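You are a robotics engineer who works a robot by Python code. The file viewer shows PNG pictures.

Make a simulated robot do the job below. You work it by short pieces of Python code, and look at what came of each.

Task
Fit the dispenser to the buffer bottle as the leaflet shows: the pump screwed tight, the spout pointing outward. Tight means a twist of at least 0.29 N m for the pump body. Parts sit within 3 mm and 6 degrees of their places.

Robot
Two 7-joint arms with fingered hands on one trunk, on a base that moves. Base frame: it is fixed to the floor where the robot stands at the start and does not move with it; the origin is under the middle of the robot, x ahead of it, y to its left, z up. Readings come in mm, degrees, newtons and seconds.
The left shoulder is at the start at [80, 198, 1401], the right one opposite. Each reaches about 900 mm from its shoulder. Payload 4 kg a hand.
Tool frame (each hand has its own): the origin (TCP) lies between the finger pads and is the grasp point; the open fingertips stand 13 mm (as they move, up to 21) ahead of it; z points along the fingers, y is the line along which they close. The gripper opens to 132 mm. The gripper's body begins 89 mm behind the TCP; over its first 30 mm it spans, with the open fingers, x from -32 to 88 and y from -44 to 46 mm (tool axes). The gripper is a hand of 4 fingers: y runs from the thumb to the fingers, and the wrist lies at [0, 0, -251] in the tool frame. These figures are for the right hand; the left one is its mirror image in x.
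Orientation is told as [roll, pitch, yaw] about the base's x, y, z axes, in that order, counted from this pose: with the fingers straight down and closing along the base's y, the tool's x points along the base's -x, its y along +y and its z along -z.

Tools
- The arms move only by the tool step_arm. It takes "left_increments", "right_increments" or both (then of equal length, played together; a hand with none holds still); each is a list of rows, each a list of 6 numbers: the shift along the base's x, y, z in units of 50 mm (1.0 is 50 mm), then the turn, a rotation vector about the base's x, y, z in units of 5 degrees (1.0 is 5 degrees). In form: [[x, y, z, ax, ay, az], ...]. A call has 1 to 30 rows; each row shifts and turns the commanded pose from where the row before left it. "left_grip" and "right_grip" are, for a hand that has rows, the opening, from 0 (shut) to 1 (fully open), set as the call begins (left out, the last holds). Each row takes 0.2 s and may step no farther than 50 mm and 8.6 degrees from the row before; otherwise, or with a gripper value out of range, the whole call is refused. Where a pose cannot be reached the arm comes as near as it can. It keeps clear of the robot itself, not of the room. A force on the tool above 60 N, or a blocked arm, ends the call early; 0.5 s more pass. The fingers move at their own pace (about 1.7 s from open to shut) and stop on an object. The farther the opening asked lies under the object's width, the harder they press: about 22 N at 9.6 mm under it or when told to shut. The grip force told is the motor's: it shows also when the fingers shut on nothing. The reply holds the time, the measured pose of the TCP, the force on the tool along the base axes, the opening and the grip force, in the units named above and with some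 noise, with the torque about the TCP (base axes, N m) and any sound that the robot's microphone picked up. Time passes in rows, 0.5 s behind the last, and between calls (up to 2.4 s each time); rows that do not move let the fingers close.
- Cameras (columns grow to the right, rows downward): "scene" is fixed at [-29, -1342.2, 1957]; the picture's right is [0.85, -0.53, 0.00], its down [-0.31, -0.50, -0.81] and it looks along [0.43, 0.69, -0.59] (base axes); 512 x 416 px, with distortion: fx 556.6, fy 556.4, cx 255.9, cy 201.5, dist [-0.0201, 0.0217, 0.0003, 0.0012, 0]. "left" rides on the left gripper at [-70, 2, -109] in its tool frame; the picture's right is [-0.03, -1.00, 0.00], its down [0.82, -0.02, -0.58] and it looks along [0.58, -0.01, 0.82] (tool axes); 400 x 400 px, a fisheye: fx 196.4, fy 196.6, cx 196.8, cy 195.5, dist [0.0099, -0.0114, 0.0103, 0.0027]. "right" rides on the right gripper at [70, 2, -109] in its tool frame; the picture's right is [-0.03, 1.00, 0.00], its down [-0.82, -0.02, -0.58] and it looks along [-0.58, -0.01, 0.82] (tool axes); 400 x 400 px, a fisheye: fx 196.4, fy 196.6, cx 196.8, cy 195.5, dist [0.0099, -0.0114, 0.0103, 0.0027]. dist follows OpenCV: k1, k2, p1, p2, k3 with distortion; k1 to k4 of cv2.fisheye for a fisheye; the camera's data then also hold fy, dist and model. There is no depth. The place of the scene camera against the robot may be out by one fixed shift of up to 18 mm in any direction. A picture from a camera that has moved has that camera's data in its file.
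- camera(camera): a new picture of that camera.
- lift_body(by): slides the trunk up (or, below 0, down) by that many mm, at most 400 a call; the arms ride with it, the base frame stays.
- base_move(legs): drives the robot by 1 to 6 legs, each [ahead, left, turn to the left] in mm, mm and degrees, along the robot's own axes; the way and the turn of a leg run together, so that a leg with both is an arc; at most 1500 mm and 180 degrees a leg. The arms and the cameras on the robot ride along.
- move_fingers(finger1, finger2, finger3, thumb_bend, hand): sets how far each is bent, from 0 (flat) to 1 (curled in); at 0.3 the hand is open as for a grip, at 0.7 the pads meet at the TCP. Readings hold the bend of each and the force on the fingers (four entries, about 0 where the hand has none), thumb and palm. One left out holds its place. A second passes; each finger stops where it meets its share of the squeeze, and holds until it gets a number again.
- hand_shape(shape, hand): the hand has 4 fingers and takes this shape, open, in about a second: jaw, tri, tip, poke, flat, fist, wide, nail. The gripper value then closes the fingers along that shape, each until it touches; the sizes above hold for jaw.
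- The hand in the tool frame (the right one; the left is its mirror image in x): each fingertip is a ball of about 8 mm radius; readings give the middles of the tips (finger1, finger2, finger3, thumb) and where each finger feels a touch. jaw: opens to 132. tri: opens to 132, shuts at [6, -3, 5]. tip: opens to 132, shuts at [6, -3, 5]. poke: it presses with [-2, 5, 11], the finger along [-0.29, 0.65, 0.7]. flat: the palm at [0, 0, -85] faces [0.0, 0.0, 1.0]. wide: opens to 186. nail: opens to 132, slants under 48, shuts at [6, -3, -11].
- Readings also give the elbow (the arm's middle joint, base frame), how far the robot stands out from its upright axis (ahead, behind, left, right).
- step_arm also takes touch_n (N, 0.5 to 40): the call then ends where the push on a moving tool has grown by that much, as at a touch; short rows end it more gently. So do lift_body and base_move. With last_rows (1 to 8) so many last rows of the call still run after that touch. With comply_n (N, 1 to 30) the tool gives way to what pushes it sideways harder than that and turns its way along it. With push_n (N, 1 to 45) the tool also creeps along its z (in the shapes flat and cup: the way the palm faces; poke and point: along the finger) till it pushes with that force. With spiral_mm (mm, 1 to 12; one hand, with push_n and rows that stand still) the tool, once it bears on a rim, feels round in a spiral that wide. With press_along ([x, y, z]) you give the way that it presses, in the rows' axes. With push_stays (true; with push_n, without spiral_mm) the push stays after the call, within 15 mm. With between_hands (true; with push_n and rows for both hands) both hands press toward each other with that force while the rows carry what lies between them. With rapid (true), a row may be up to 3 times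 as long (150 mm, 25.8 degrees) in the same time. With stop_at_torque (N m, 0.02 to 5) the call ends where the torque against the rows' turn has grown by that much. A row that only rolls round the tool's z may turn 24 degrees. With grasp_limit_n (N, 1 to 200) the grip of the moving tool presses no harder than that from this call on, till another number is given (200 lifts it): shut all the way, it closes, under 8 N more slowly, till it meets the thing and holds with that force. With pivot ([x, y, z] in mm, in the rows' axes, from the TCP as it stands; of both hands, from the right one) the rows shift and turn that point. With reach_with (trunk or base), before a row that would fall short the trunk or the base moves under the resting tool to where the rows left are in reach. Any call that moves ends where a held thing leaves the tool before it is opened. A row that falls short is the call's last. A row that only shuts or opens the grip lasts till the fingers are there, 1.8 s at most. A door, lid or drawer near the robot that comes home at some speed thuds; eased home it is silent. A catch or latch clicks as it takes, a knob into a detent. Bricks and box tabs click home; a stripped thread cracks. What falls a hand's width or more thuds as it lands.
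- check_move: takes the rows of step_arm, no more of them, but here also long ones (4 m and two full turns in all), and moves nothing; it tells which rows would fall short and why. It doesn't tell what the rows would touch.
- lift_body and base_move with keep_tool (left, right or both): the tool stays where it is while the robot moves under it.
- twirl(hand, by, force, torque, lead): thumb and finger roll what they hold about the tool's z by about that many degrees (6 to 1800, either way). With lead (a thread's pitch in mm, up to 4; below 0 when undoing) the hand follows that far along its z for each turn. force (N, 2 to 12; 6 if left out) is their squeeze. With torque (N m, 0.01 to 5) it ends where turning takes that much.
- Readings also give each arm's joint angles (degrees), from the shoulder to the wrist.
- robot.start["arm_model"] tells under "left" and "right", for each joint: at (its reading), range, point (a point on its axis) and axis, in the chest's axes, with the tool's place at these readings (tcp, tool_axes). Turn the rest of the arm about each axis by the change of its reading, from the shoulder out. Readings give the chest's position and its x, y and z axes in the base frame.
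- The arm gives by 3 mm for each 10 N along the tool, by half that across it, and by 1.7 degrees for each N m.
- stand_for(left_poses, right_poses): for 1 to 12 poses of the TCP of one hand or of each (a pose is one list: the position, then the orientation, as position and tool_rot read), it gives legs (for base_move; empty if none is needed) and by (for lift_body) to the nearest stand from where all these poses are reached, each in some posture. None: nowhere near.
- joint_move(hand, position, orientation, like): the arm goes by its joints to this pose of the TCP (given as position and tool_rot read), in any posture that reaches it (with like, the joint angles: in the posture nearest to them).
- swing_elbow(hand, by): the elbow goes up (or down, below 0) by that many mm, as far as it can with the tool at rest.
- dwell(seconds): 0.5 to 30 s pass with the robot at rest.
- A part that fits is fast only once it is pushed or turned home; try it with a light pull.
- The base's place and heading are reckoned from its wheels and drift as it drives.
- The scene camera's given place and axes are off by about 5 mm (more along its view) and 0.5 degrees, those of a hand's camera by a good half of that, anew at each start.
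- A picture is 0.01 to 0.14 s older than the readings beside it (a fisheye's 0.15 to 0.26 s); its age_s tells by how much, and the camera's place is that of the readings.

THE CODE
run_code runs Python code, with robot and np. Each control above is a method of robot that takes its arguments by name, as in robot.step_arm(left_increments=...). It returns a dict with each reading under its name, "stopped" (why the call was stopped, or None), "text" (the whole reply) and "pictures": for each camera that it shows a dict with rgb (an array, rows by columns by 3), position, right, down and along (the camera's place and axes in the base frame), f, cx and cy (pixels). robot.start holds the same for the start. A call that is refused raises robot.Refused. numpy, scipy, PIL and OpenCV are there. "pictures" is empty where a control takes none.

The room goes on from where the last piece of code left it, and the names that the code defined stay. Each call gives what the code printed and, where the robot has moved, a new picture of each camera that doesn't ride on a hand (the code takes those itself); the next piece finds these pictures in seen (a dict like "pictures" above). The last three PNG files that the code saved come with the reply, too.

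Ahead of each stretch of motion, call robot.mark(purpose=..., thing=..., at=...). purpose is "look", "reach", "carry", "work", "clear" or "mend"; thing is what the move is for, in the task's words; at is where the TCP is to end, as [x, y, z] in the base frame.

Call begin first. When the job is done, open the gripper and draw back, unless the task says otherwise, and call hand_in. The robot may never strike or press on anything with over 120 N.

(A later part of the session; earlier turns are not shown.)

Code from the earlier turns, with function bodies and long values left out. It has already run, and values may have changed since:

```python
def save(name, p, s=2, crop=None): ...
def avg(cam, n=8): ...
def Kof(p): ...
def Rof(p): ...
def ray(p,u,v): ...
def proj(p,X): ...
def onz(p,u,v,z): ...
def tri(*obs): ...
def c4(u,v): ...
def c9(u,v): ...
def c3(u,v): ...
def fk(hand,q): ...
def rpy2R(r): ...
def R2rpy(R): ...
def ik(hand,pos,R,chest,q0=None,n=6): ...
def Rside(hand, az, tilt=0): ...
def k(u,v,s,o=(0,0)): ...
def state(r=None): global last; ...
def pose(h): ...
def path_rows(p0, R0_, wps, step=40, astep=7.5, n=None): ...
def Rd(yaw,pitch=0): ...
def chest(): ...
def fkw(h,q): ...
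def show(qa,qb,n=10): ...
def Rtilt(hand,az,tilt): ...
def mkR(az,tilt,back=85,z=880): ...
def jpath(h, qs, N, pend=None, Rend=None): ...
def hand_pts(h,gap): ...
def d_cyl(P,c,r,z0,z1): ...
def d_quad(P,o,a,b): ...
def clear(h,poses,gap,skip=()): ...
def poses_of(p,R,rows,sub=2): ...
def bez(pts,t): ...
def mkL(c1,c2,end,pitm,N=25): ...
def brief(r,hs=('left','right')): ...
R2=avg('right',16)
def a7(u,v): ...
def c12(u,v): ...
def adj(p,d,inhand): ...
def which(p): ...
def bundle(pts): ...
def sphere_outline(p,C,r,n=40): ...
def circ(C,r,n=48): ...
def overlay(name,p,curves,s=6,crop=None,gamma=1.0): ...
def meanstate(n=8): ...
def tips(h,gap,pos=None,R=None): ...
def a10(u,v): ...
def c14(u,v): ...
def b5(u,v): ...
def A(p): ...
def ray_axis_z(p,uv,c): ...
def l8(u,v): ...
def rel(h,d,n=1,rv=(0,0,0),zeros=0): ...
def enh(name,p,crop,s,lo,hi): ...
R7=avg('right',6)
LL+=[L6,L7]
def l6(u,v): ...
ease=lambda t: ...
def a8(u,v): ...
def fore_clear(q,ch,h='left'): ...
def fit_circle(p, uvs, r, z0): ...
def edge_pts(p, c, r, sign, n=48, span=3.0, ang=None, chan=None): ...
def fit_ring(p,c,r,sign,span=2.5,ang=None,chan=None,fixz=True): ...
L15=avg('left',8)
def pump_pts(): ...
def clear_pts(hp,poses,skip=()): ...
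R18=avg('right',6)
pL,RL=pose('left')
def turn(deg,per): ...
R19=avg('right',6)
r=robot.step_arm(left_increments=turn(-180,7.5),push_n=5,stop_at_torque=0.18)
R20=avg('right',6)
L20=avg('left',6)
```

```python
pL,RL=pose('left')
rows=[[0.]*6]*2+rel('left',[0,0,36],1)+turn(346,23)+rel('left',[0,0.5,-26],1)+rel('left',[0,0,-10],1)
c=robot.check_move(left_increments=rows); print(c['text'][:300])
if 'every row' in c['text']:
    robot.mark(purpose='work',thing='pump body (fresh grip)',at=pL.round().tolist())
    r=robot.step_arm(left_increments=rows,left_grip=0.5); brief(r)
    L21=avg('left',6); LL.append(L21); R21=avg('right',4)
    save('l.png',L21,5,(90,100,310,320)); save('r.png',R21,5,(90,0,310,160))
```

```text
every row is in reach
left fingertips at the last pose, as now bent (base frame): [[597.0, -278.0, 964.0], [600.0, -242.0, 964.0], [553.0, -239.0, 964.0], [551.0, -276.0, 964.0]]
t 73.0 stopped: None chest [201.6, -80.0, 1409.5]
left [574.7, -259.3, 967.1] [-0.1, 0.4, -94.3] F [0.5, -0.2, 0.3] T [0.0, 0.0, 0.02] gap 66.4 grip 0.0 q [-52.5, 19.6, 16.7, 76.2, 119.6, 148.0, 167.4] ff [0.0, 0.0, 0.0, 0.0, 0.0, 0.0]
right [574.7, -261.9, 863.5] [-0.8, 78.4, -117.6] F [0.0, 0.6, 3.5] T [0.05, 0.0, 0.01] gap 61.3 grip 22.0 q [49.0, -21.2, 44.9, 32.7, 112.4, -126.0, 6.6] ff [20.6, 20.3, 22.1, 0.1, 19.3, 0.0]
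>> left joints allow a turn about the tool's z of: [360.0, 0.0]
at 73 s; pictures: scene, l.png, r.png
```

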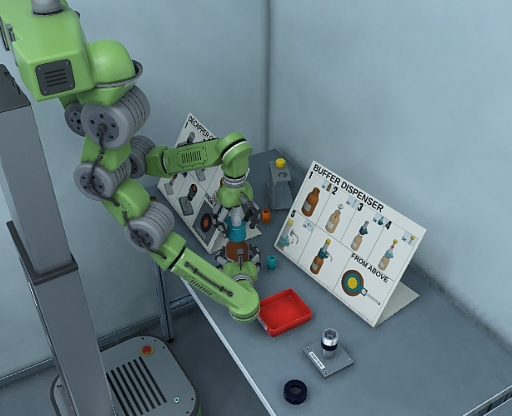

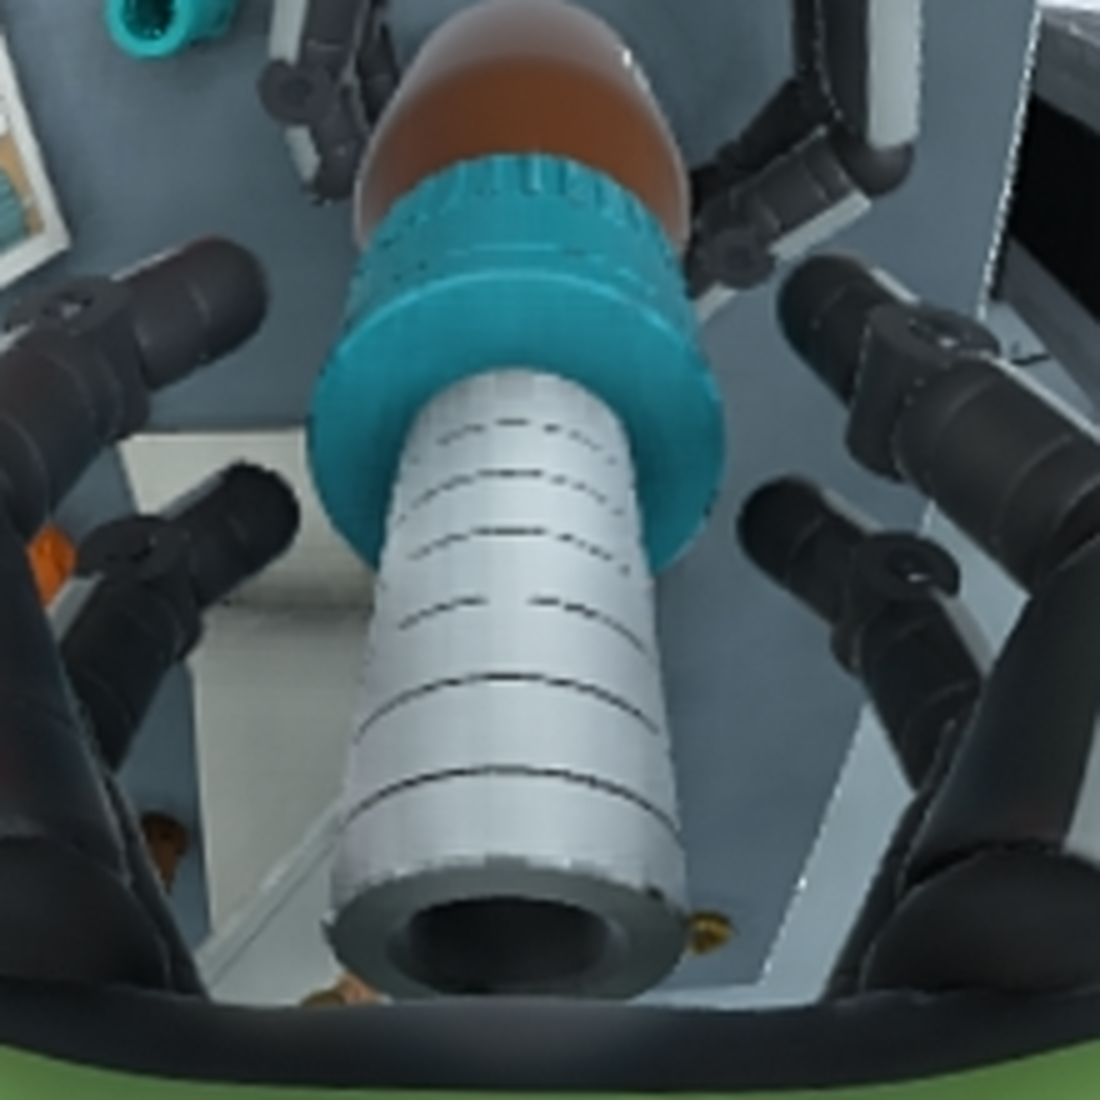

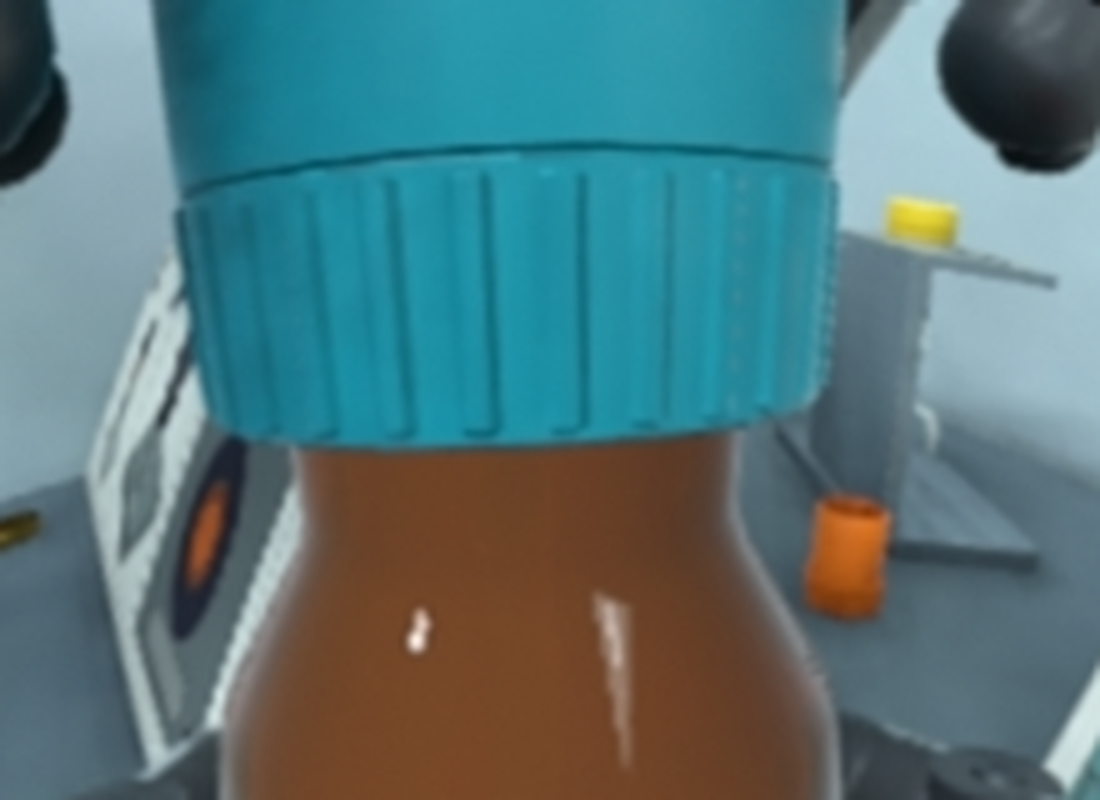

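```python
robot.mark(purpose='work',thing='pump body',at=[575,-260,963])
r=robot.step_arm(left_increments=[[0.]*6]*2,left_grip=0.0); brief(r); print(r.get('left_touch'))
for i in range(2):
    r=robot.step_arm(left_increments=turn(-174,6),push_n=4,stop_at_torque=0.15); brief(r)
    if r['stopped']: break
R22=avg('right',6); save('r.png',R22,5,(90,0,310,260))
```

```text
t 74.9 stopped: None chest [201.7, -80.0, 1409.4]
left [574.1, -259.5, 968.7] [-0.1, 0.4, -94.3] F [0.3, 0.6, 0.8] T [-0.02, 0.01, 0.07] gap 37.9 grip 22.0 q [-52.5, 19.6, 16.6, 76.2, 119.7, 148.0, 167.6] ff [20.6, 16.4, 18.9, 0.1, 18.9, 0.1]
right [574.8, -262.0, 863.5] [-0.8, 78.4, -117.6] F [-0.6, 0.9, 3.4] T [0.07, -0.02, -0.03] gap 61.3 grip 22.4 q [49.0, -21.2, 44.9, 32.7, 112.4, -126.0, 6.6] ff [20.7, 20.3, 22.2, 0.0, 19.2, 0.1]
>> left joints allow a turn about the tool's z of: [360.0, 0.0]
[[-16.9, 22.3, 5.8], [15.4, 20.8, 4.0], [15.2, -20.3, 3.7], [-15.5, -22.6, 3.5]]
t 81.2 stopped: None chest [201.1, -80.1, 1409.5]
left [574.7, -261.2, 965.6] [-0.2, 0.3, 91.8] F [0.5, -2.0, 4.3] T [0.02, 0.04, 0.06] gap 38.4 grip 22.1 q [-52.4, 9.5, 39.1, 58.9, 128.7, 136.4, 2.5] ff [22.2, 20.5, 23.1, 0.0, 22.4, 0.1]
right [574.3, -261.4, 863.5] [-0.8, 78.3, -117.6] F [-0.5, 1.9, 2.9] T [0.05, 0.01, -0.03] gap 61.3 grip 21.0 q [48.9, -21.3, 44.9, 32.9, 112.3, -125.9, 6.6] ff [20.7, 19.9, 22.2, 0.0, 20.0, 0.0]
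>> left joints allow a turn about the tool's z of: [190.0, -180.0]
t 87.5 stopped: None chest [201.6, -80.1, 1409.5]
left [574.6, -259.5, 963.1] [-0.1, 0.3, -82.1] F [-1.3, -0.2, 2.7] T [0.02, -0.05, 0.07] gap 38.4 grip 22.2 q [-52.4, 2.2, 61.8, 35.4, 136.8, 123.9, -163.3] ff [22.9, 19.7, 22.9, 0.0, 22.3, 0.1]
right [574.9, -262.0, 863.5] [-0.8, 78.3, -117.6] F [1.9, 1.1, 2.7] T [0.04, 0.01, -0.05] gap 61.2 grip 22.0 q [48.9, -21.2, 44.9, 32.8, 112.4, -125.9, 6.6] ff [20.9, 20.9, 21.8, 0.0, 18.9, 0.0]
>> left joints allow a turn about the tool's z of: [10.0, -350.0]
at 87 s; pictures: scene, r.png
```

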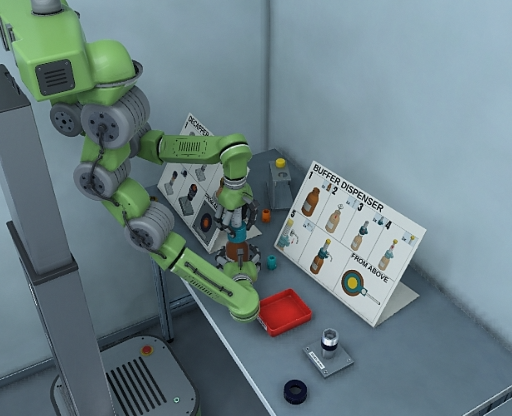

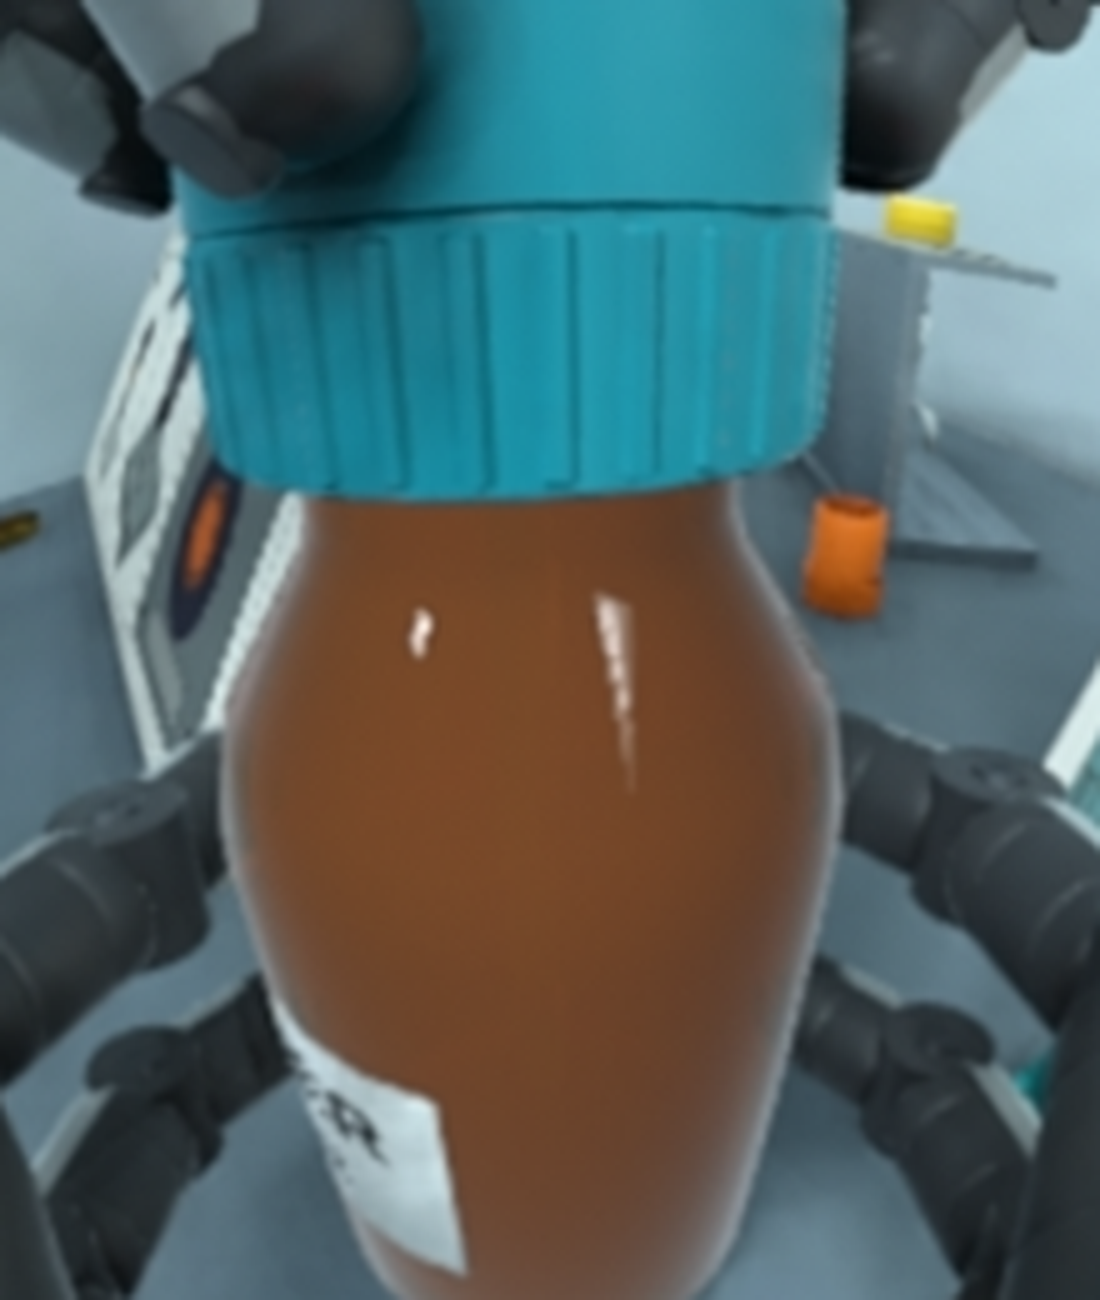

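```python
pL,RL=pose('left')
rows=[[0.]*6]*2+rel('left',[0,0,36],1)+turn(205,23)+rel('left',[0,0,-23],1)+rel('left',[0,0,-9],1)
robot.mark(purpose='work',thing='pump body (fresh grip)',at=pL.round().tolist())
r=robot.step_arm(left_increments=rows,left_grip=0.5); brief(r,['left'])
L23=avg('left',8); LL.append(L23)
save('l.png',L23,5,(90,60,310,320))
```

```text
t 91.8 stopped: None chest [201.8, -80.2, 1409.5]
left [573.8, -261.9, 966.1] [-0.1, 0.3, 122.7] F [0.4, 0.8, -0.8] T [0.02, -0.01, 0.01] gap 65.7 grip 0.0 q [-52.8, 14.5, 26.6, 69.5, 124.0, 142.6, 29.1] ff [0.0, 0.0, 0.1, 0.0, 0.0, 0.1]
>> left joints allow a turn about the tool's z of: [210.0, -150.0]
at 92 s; pictures: scene, l.png
```

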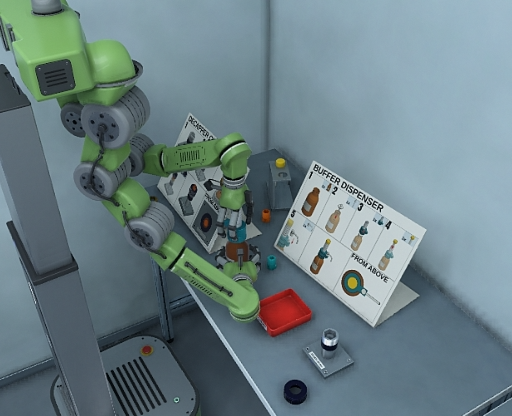

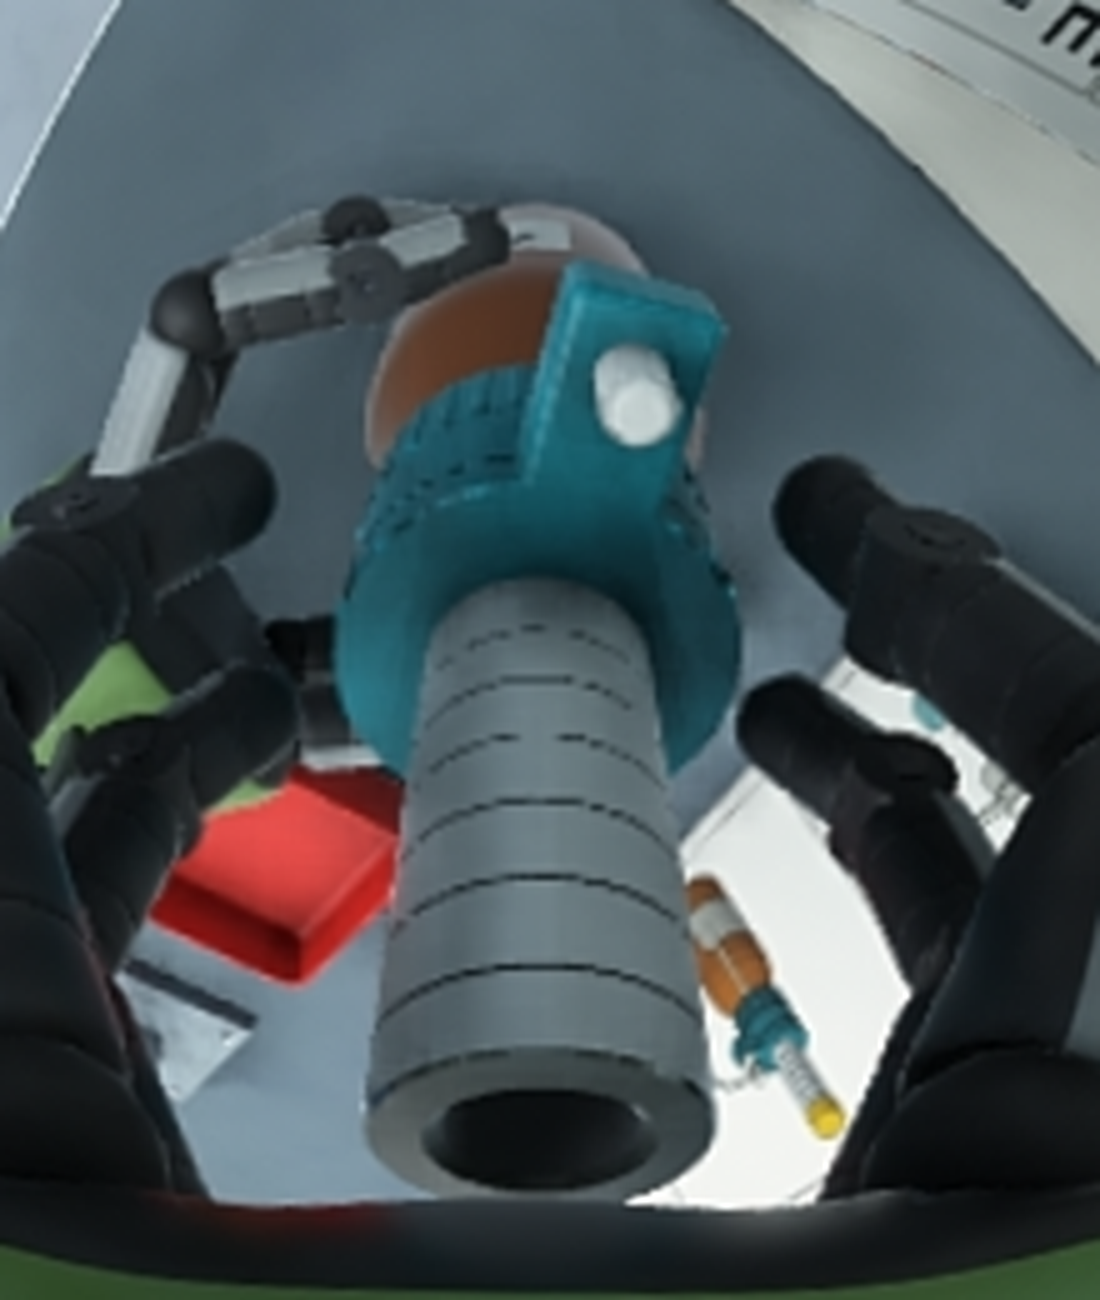

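```python
pL,RL=pose('left')
robot.mark(purpose='work',thing='pump body',at=[575,-260,963])
r=robot.step_arm(left_increments=rel('left',-1.6*RL[:,1],1,rv=(0,0,-3),zeros=2),left_grip=0.0); brief(r); print(r.get('left_touch'))
for ang in (-174,-30):
    r=robot.step_arm(left_increments=turn(ang,6),push_n=4,stop_at_torque=0.15); brief(r)
    if r['stopped']: break
R24=avg('right',6); save('r.png',R24,5,(90,0,310,260))
L24=avg('left',8); LL.append(L24); save('l.png',L24,2)
```

```text
t 92.9 stopped: None chest [201.8, -80.1, 1409.5]
left [575.0, -260.2, 966.6] [0.1, 0.2, 119.7] F [0.1, -0.3, 0.2] T [0.0, -0.01, 0.03] gap 43.0 grip 0.1 q [-52.4, 14.4, 27.3, 68.9, 124.0, 142.7, 25.8] ff [0.3, 0.4, 0.5, 0.0, 0.0, 0.0]
right [574.7, -262.0, 863.5] [-0.9, 78.4, -117.6] F [-0.3, 0.4, 1.7] T [0.06, 0.02, -0.01] gap 61.2 grip 22.2 q [49.0, -21.2, 44.9, 32.8, 112.4, -126.0, 6.6] ff [20.6, 20.8, 22.1, 0.1, 19.4, 0.0]
>> left joints allow a turn about the tool's z of: [210.0, -150.0]
[[-12.0, 22.9, 5.3], [15.1, 21.8, 4.8], [14.3, -23.0, 5.6], None]
t 99.3 stopped: None chest [201.2, -80.2, 1409.5]
left [575.2, -259.2, 962.9] [0.2, 0.4, -54.3] F [0.4, -2.3, 2.5] T [0.03, 0.04, 0.0] gap 36.7 grip 21.7 q [-52.5, 5.5, 51.2, 46.5, 132.7, 130.1, -139.3] ff [20.2, 21.7, 18.7, 0.1, 22.2, 0.0]
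right [574.5, -261.7, 863.6] [-1.0, 78.4, -117.8] F [-0.8, 1.4, 3.3] T [0.07, 0.0, -0.06] gap 61.3 grip 22.2 q [48.9, -21.3, 45.0, 32.8, 112.4, -125.9, 6.7] ff [19.5, 20.1, 22.4, 0.0, 19.3, 0.0]
>> left joints allow a turn about the tool's z of: [40.0, -320.0]
t 100.8 stopped: None chest [201.3, -80.0, 1409.5]
left [575.2, -259.2, 962.5] [0.1, 0.3, -84.3] F [0.4, -1.0, 3.9] T [0.03, 0.0, 0.04] gap 36.7 grip 21.6 q [-52.6, 4.1, 55.2, 42.6, 134.4, 127.5, -167.5] ff [20.5, 22.0, 18.8, 0.1, 22.0, 0.0]
right [574.6, -261.6, 863.6] [-1.2, 78.4, -118.0] F [-1.3, 2.0, 3.0] T [0.07, 0.06, -0.02] gap 61.2 grip 21.9 q [48.9, -21.3, 44.9, 32.8, 112.4, -125.9, 6.7] ff [20.0, 20.4, 22.1, 0.1, 19.5, 0.0]
>> left joints allow a turn about the tool's z of: [10.0, -350.0]
at 101 s; pictures: scene, r.png, l.png
```

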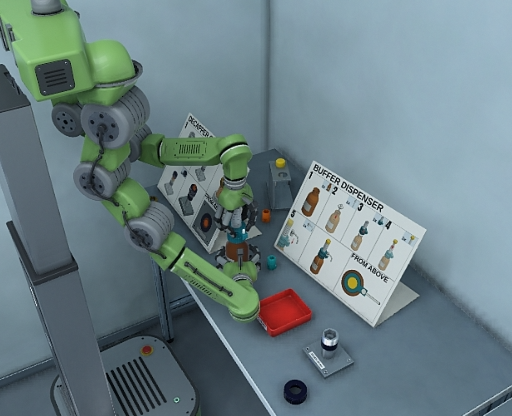

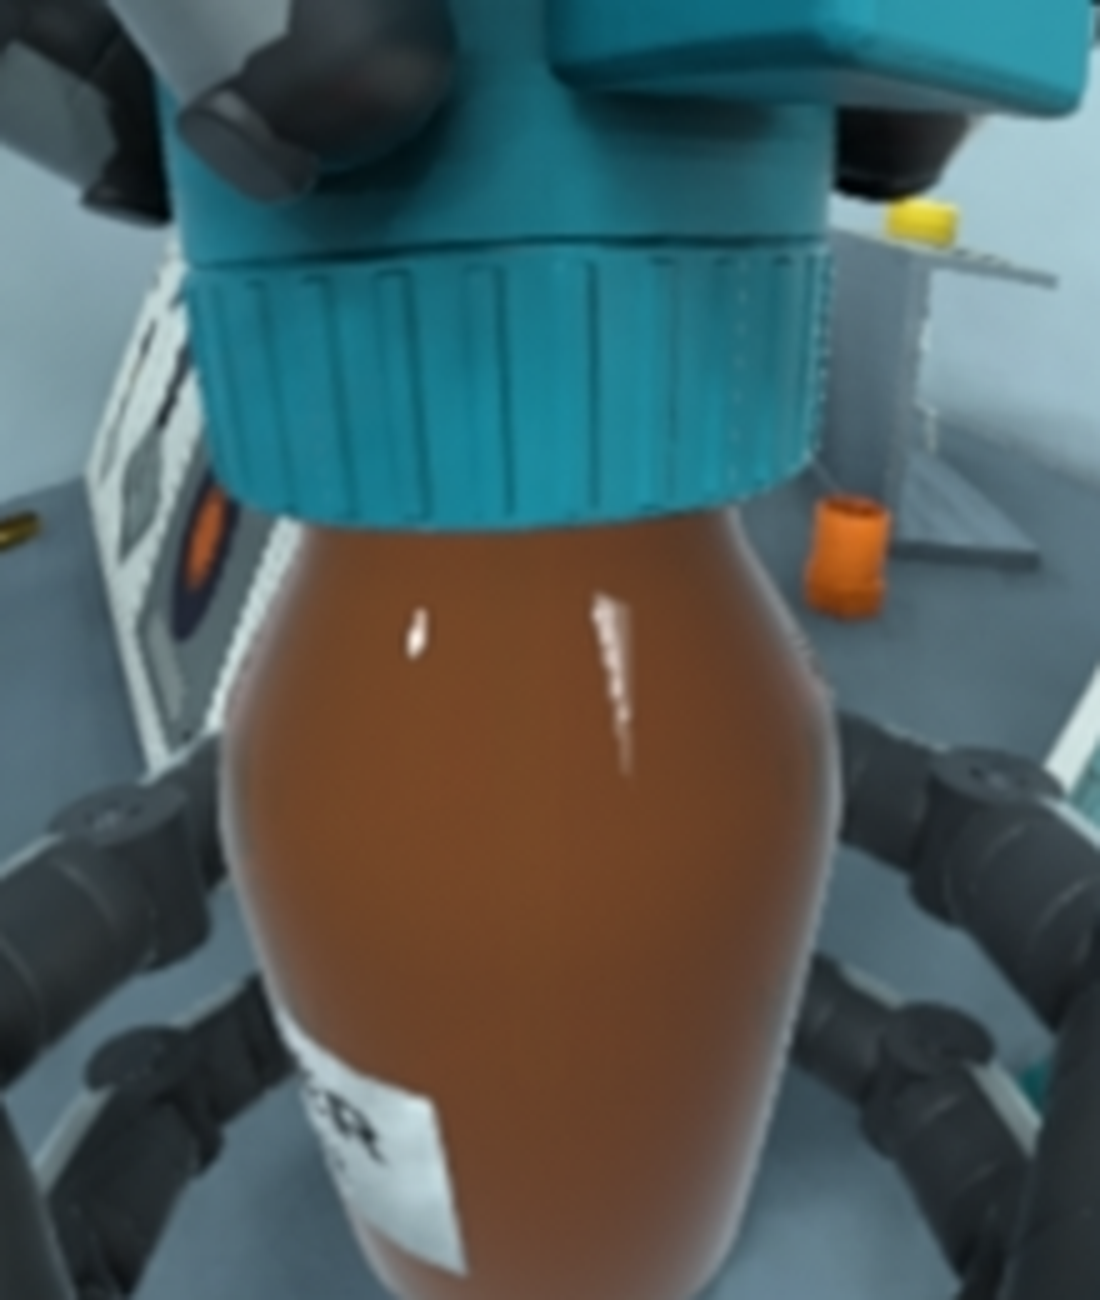

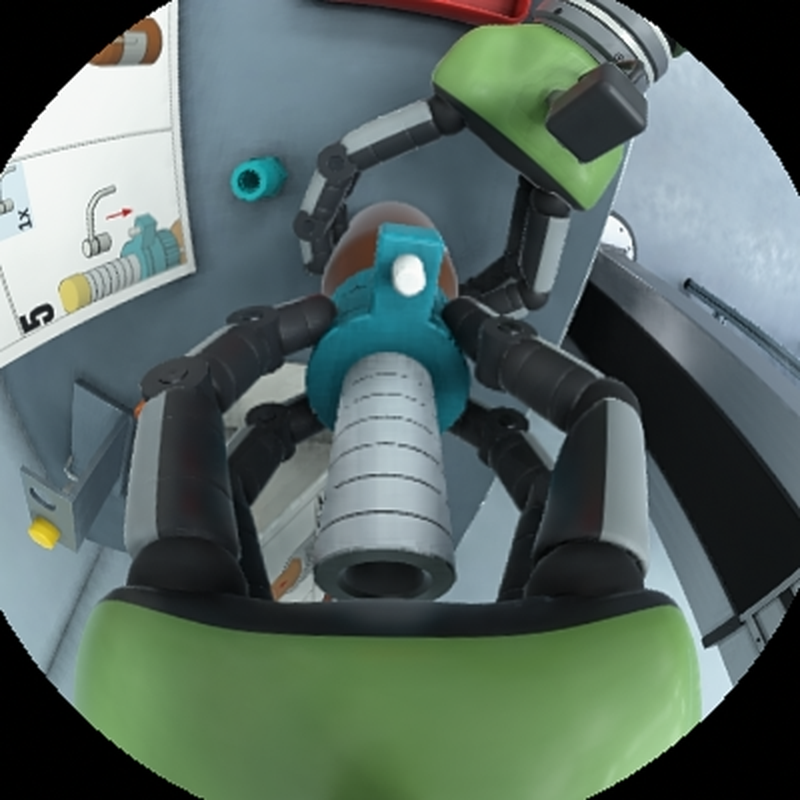

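```python
pL,RL=pose('left')
rows=[[0.]*6]*2+rel('left',[0,0,36],1)+turn(347,23.2)+rel('left',[0,0,-24],1)+rel('left',[0,0,-9],1)
c=robot.check_move(left_increments=rows); print(c['text'][:100])
robot.mark(purpose='work',thing='pump body (fresh grip)',at=pL.round().tolist())
r=robot.step_arm(left_increments=rows,left_grip=0.5); brief(r,['left'])
L25=avg('left',8); LL.append(L25)
save('l.png',L25,5,(90,60,310,320))
```

```text
every row is in reach
left fingertips at the last pose, as now bent (base frame): [[596.0, -281.0, 9
t 106.2 stopped: None chest [201.5, -79.7, 1414.8]
left [573.5, -259.6, 964.3] [0.1, 0.4, -97.3] F [0.4, -0.7, 0.5] T [0.0, 0.0, 0.0] gap 66.2 grip 0.0 q [-52.5, 26.1, 1.9, 84.6, 119.4, 148.1, 164.4] ff [0.0, 0.0, 0.1, 0.0, 0.1, 0.1]
>> left joints allow a turn about the tool's z of: [350.0, -10.0]
at 106 s; pictures: scene, l.png
```

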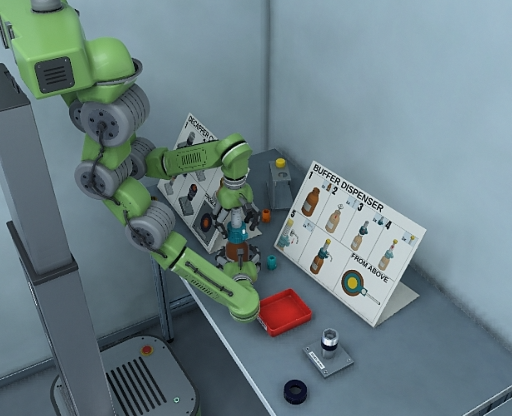

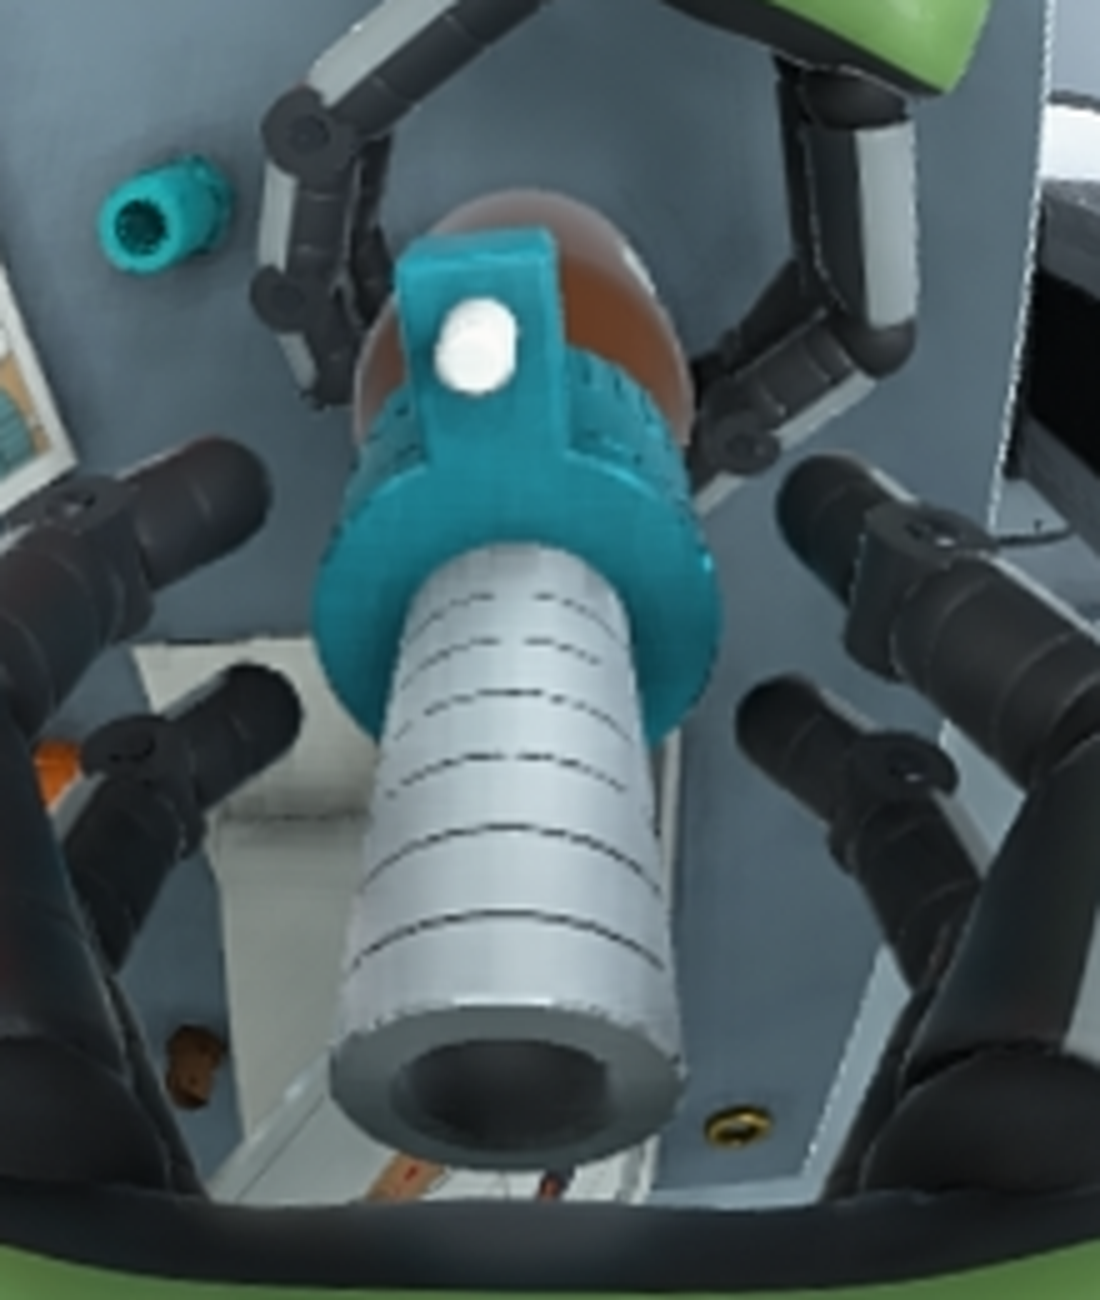

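```python
robot.mark(purpose='work',thing='pump body',at=[575,-260,961])
r=robot.step_arm(left_increments=[[0.]*6]*2,left_grip=0.0); brief(r,['left']); print(r.get('left_touch'))
for ang in (-150,-150,-42):
    r=robot.step_arm(left_increments=turn(ang,5),push_n=4,stop_at_torque=0.15); brief(r)
    if r['stopped']: break
R26=avg('right',6); save('r.png',R26,5,(90,0,310,260))
L26=avg('left',8); LL.append(L26); save('l.png',L26,2)
```

```text
t 108.1 stopped: None chest [201.7, -79.9, 1414.7]
left [573.6, -259.6, 963.9] [0.2, 0.3, -97.3] F [0.8, -0.2, 0.2] T [-0.01, 0.0, 0.08] gap 37.2 grip 16.2 q [-52.5, 26.0, 1.9, 84.8, 119.5, 147.9, 164.5] ff [14.8, 12.5, 13.6, 0.1, 11.6, 0.0]
>> left joints allow a turn about the tool's z of: [350.0, -10.0]
[[-16.2, 22.6, 5.1], [14.8, 19.9, 4.0], [15.7, -18.9, 3.7], [-15.6, -21.9, 3.7]]
t 114.6 stopped: None chest [201.2, -79.8, 1414.8]
left [575.9, -260.1, 962.0] [0.1, 0.6, 112.5] F [1.2, -2.9, 4.1] T [-0.02, 0.01, 0.05] gap 37.1 grip 22.4 q [-52.2, 18.2, 17.7, 74.6, 124.9, 142.1, 18.9] ff [21.8, 21.3, 22.4, 0.1, 21.8, 0.1]
right [574.0, -262.0, 863.0] [-0.7, 78.3, -117.5] F [-1.4, 2.1, 0.8] T [0.01, -0.04, -0.05] gap 61.2 grip 22.0 q [48.9, -20.3, 43.6, 32.4, 111.9, -125.4, 5.6] ff [20.2, 20.1, 22.9, 0.0, 19.2, 0.0]
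>> left joints allow a turn about the tool's z of: [200.0, -150.0]
t 120.5 stopped: stopped in row 28 (left hand): the torque grew by the amount asked; the commanded pose is now the measured one chest [202.4, -80.3, 1413.4]
left [573.7, -259.1, 960.0] [-0.1, 0.4, -16.2] F [-0.1, -1.7, -0.4] T [-0.06, 0.0, -0.19] gap 37.1 grip 22.1 q [-52.3, 10.5, 35.8, 60.3, 129.3, 136.0, -105.2] ff [23.2, 19.3, 23.3, 0.1, 21.9, 0.1]
right [576.1, -261.4, 864.5] [-1.2, 78.4, -118.4] F [-0.8, 0.9, 0.3] T [0.01, -0.04, 0.17] gap 60.8 grip 22.0 q [48.9, -20.4, 43.7, 32.5, 112.0, -125.3, 5.7] ff [20.6, 20.8, 22.1, 0.1, 20.3, 0.0]
>> left joints allow a turn about the tool's z of: [70.0, -280.0]
>> stopped in row 28 (left hand): the torque grew by the amount asked; the commanded pose is now the measured one
at 121 s; pictures: scene, r.png, l.png
```

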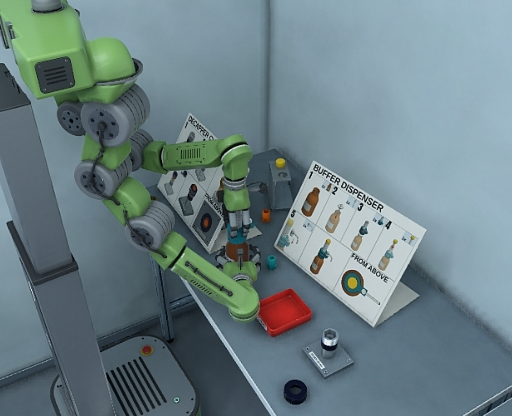

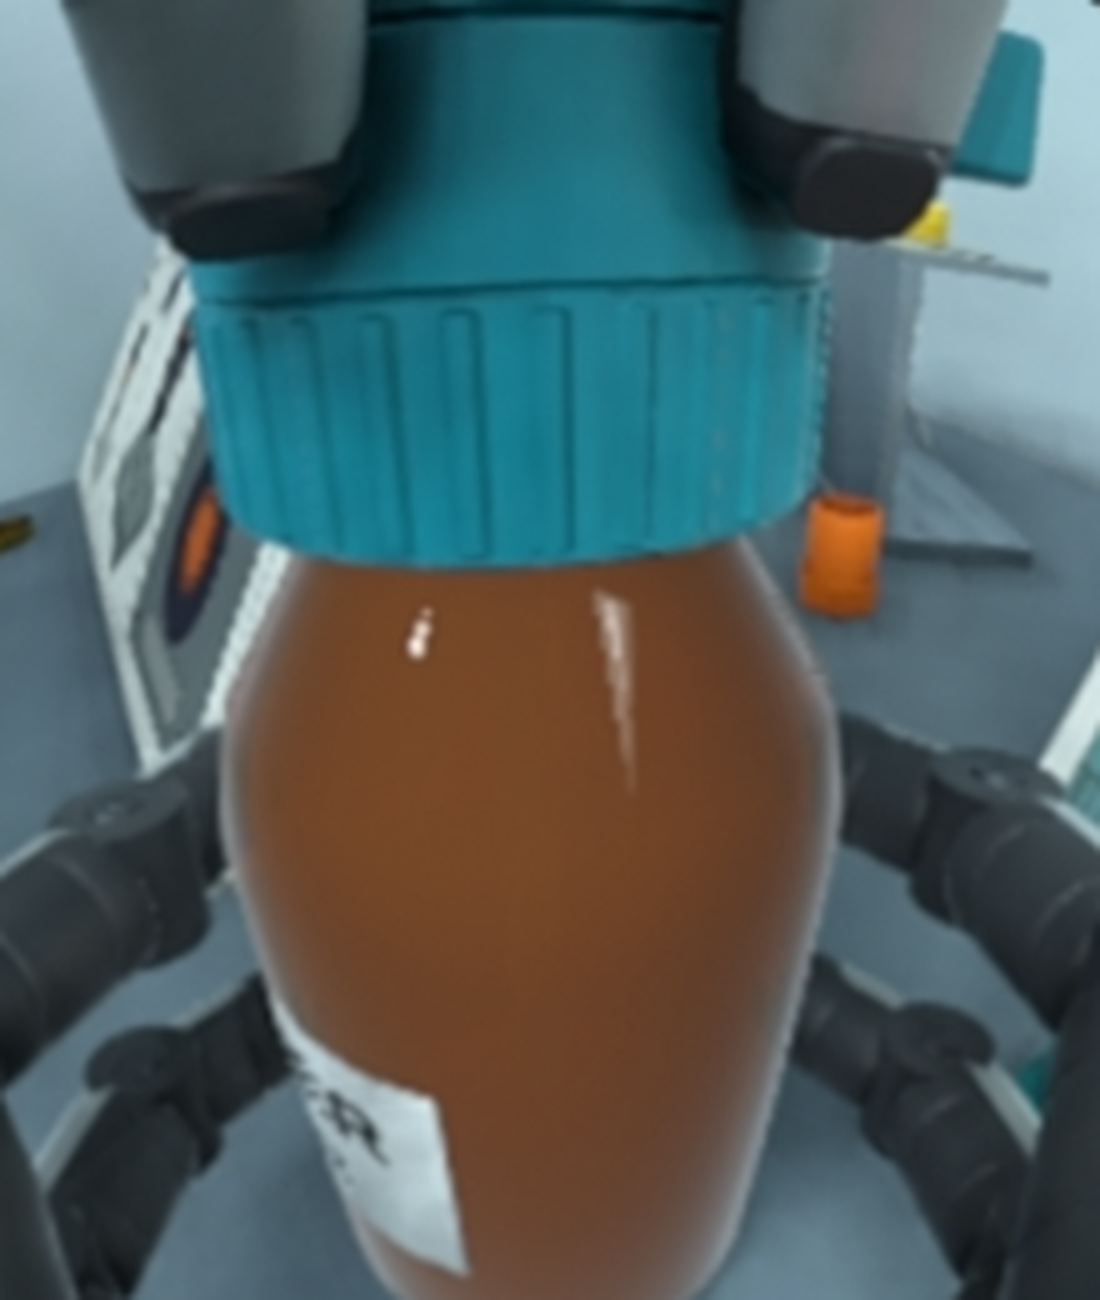

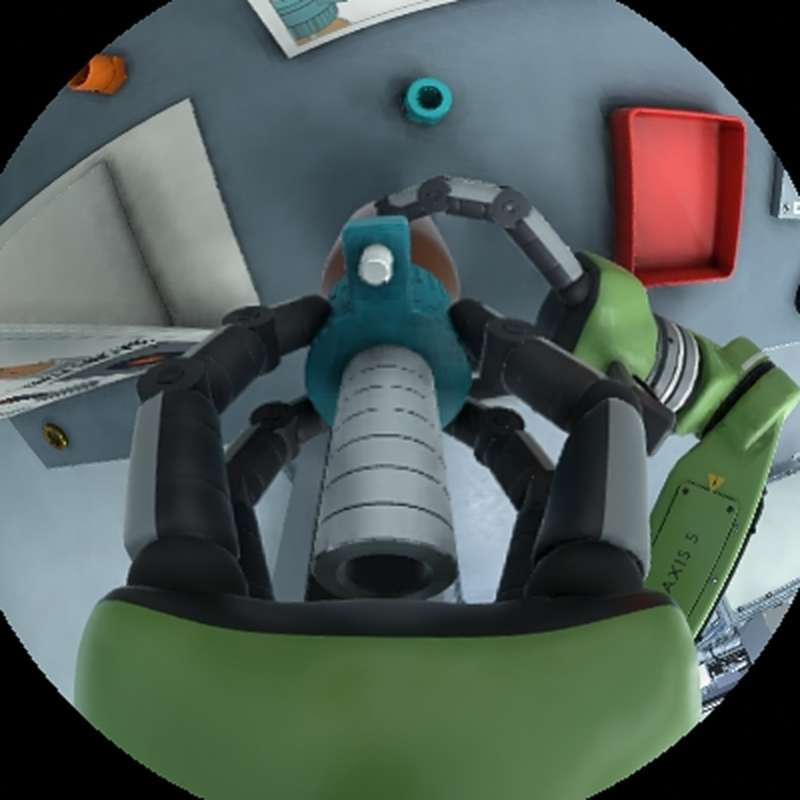

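```python
robot.mark(purpose='work',thing='pump body (tighten)',at=[574,-259,960])
step=3.0; log=[]
for i in range(10):
    r=robot.step_arm(left_increments=turn(-step,1.5)); state(r)
    tl=r['left_ft_torque'][2]; tr=r['right_ft_torque'][2]
    print(i,step,r['left_tool_rot'],r['left_ft_torque'],r['right_ft_torque'],r['left_contact_force'],r['right_contact_force'],r['right_tool_rot'],r['stopped'],[l for l in r['text'].split('\n') if 'sound' in l or 'heard' in l])
    if tl>=0.39 or r['stopped']: break
    step=3.0 if tl<0.25 else 2.0
brief(r)
R27=avg('right',6); save('r.png',R27,5,(90,0,310,260))
```

```text
0 3.0 [-0.2, 0.4, -18.7] [0.0, -0.05, 0.16] [0.02, -0.04, -0.19] [-0.3, -1.2, 1.1] [-0.5, 1.0, 0.1] [-1.3, 78.4, -118.6] None []
1 3.0 [-0.2, 0.5, -21.4] [-0.06, -0.05, 0.38] [0.01, -0.06, -0.39] [-0.8, -2.3, 2.0] [-0.2, 1.8, 0.0] [-1.5, 78.4, -119.4] None []
2 2.0 [-0.3, 0.5, -23.2] [-0.08, 0.01, 0.45] [0.05, 0.08, -0.44] [-0.8, -1.3, 0.9] [0.2, 1.6, -0.1] [-2.1, 78.4, -120.0] None []
t 123.0 stopped: None chest [202.1, -80.2, 1413.5]
left [575.6, -260.2, 960.8] [-0.3, 0.5, -23.2] F [-0.8, -1.3, 0.9] T [-0.08, 0.01, 0.45] gap 37.0 grip 21.8 q [-52.1, 10.3, 36.8, 59.3, 129.8, 135.5, -112.1] ff [21.3, 22.3, 22.0, 0.0, 24.0, 0.1]
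right [576.6, -261.4, 864.7] [-2.1, 78.4, -120.0] F [0.2, 1.6, -0.1] T [0.05, 0.08, -0.44] gap 60.8 grip 21.8 q [49.1, -21.0, 43.9, 33.0, 111.9, -124.5, 5.7] ff [20.6, 20.6, 22.1, 0.0, 19.5, 0.0]
>> left joints allow a turn about the tool's z of: [70.0, -290.0]
at 123 s; pictures: scene, r.png
```

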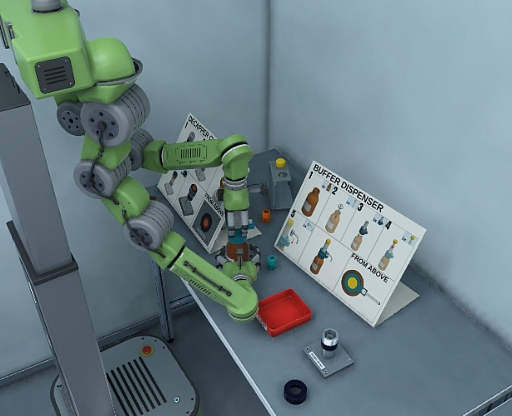

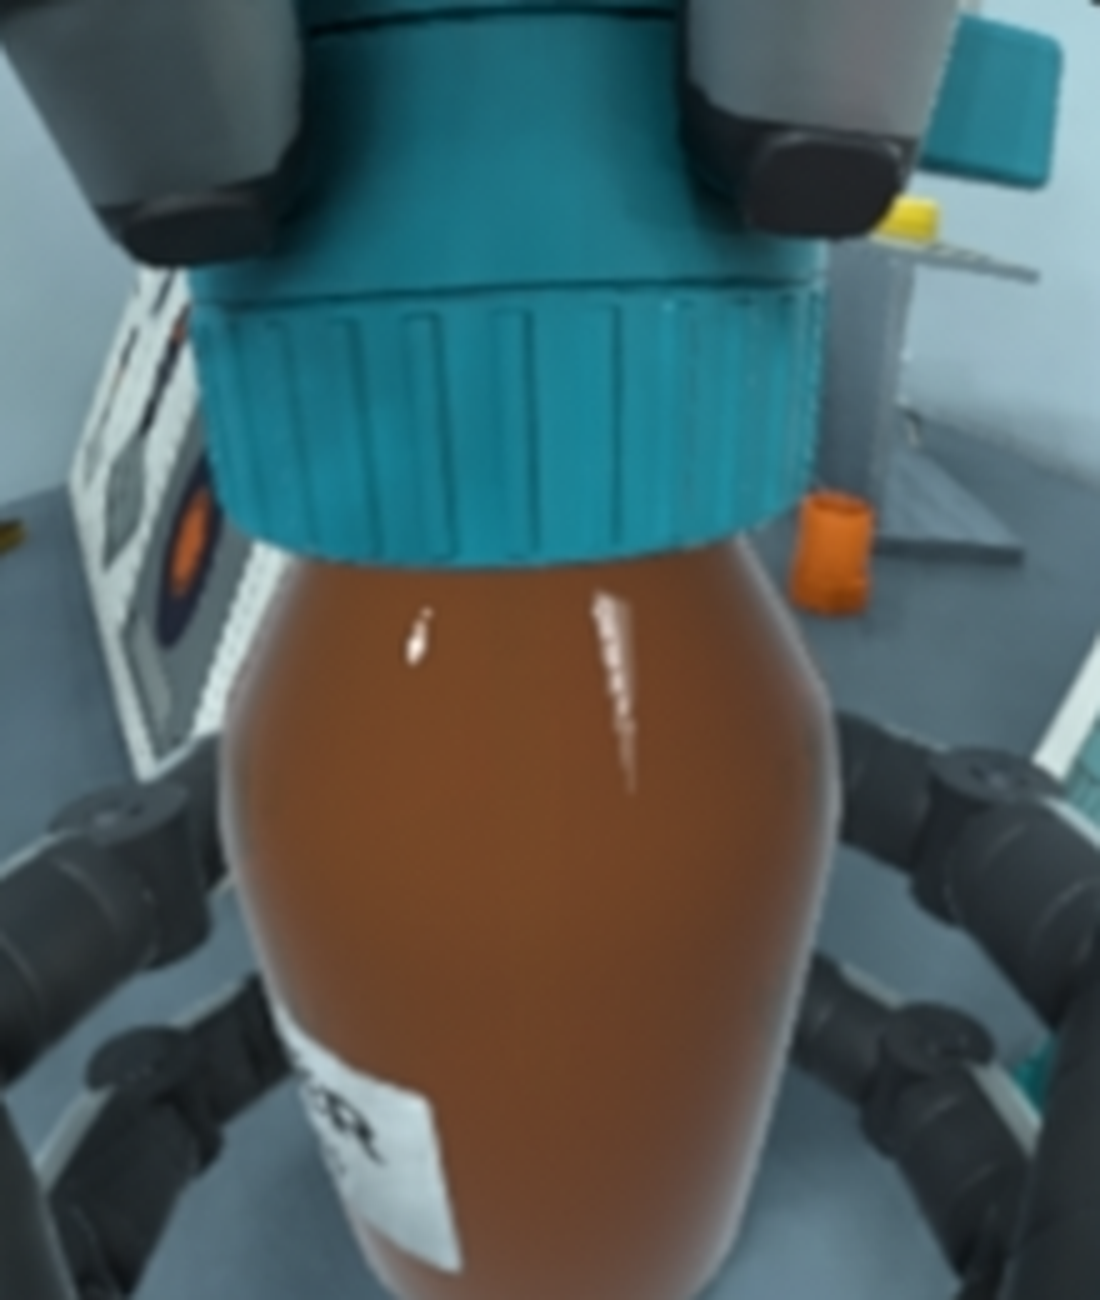

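```python
enh('a.png',L15,(15,165,90,255),12,10,170)
enh('b.png',R7,(262,72,292,102),30,60,200)
enh('c.png',R2,(108,148,134,180),30,40,220)
pR,RR=pose('right')
print(robot.check_move(right_increments=rel('right',[-62,0,0],3))['text'][:250])
print(robot.check_move(right_increments=rel('right',[-62,0,0],3)+rel('right',[0,0,30],2))['text'][:250])
```

```text
every row is in reach
right fingertips at the last pose, as now bent (base frame): [[551.0, -272.0, 880.0], [547.0, -278.0, 845.0], [479.0, -244.0, 845.0], [482.0, -237.0, 880.0]]
every row is in reach
right fingertips at the last pose, as now bent (base frame): [[551.0, -272.0, 910.0], [547.0, -278.0, 875.0], [479.0, -244.0, 875.0], [482.0, -237.0, 910.0]]
at 123 s; pictures: scene, a.png, b.png, c.png
```

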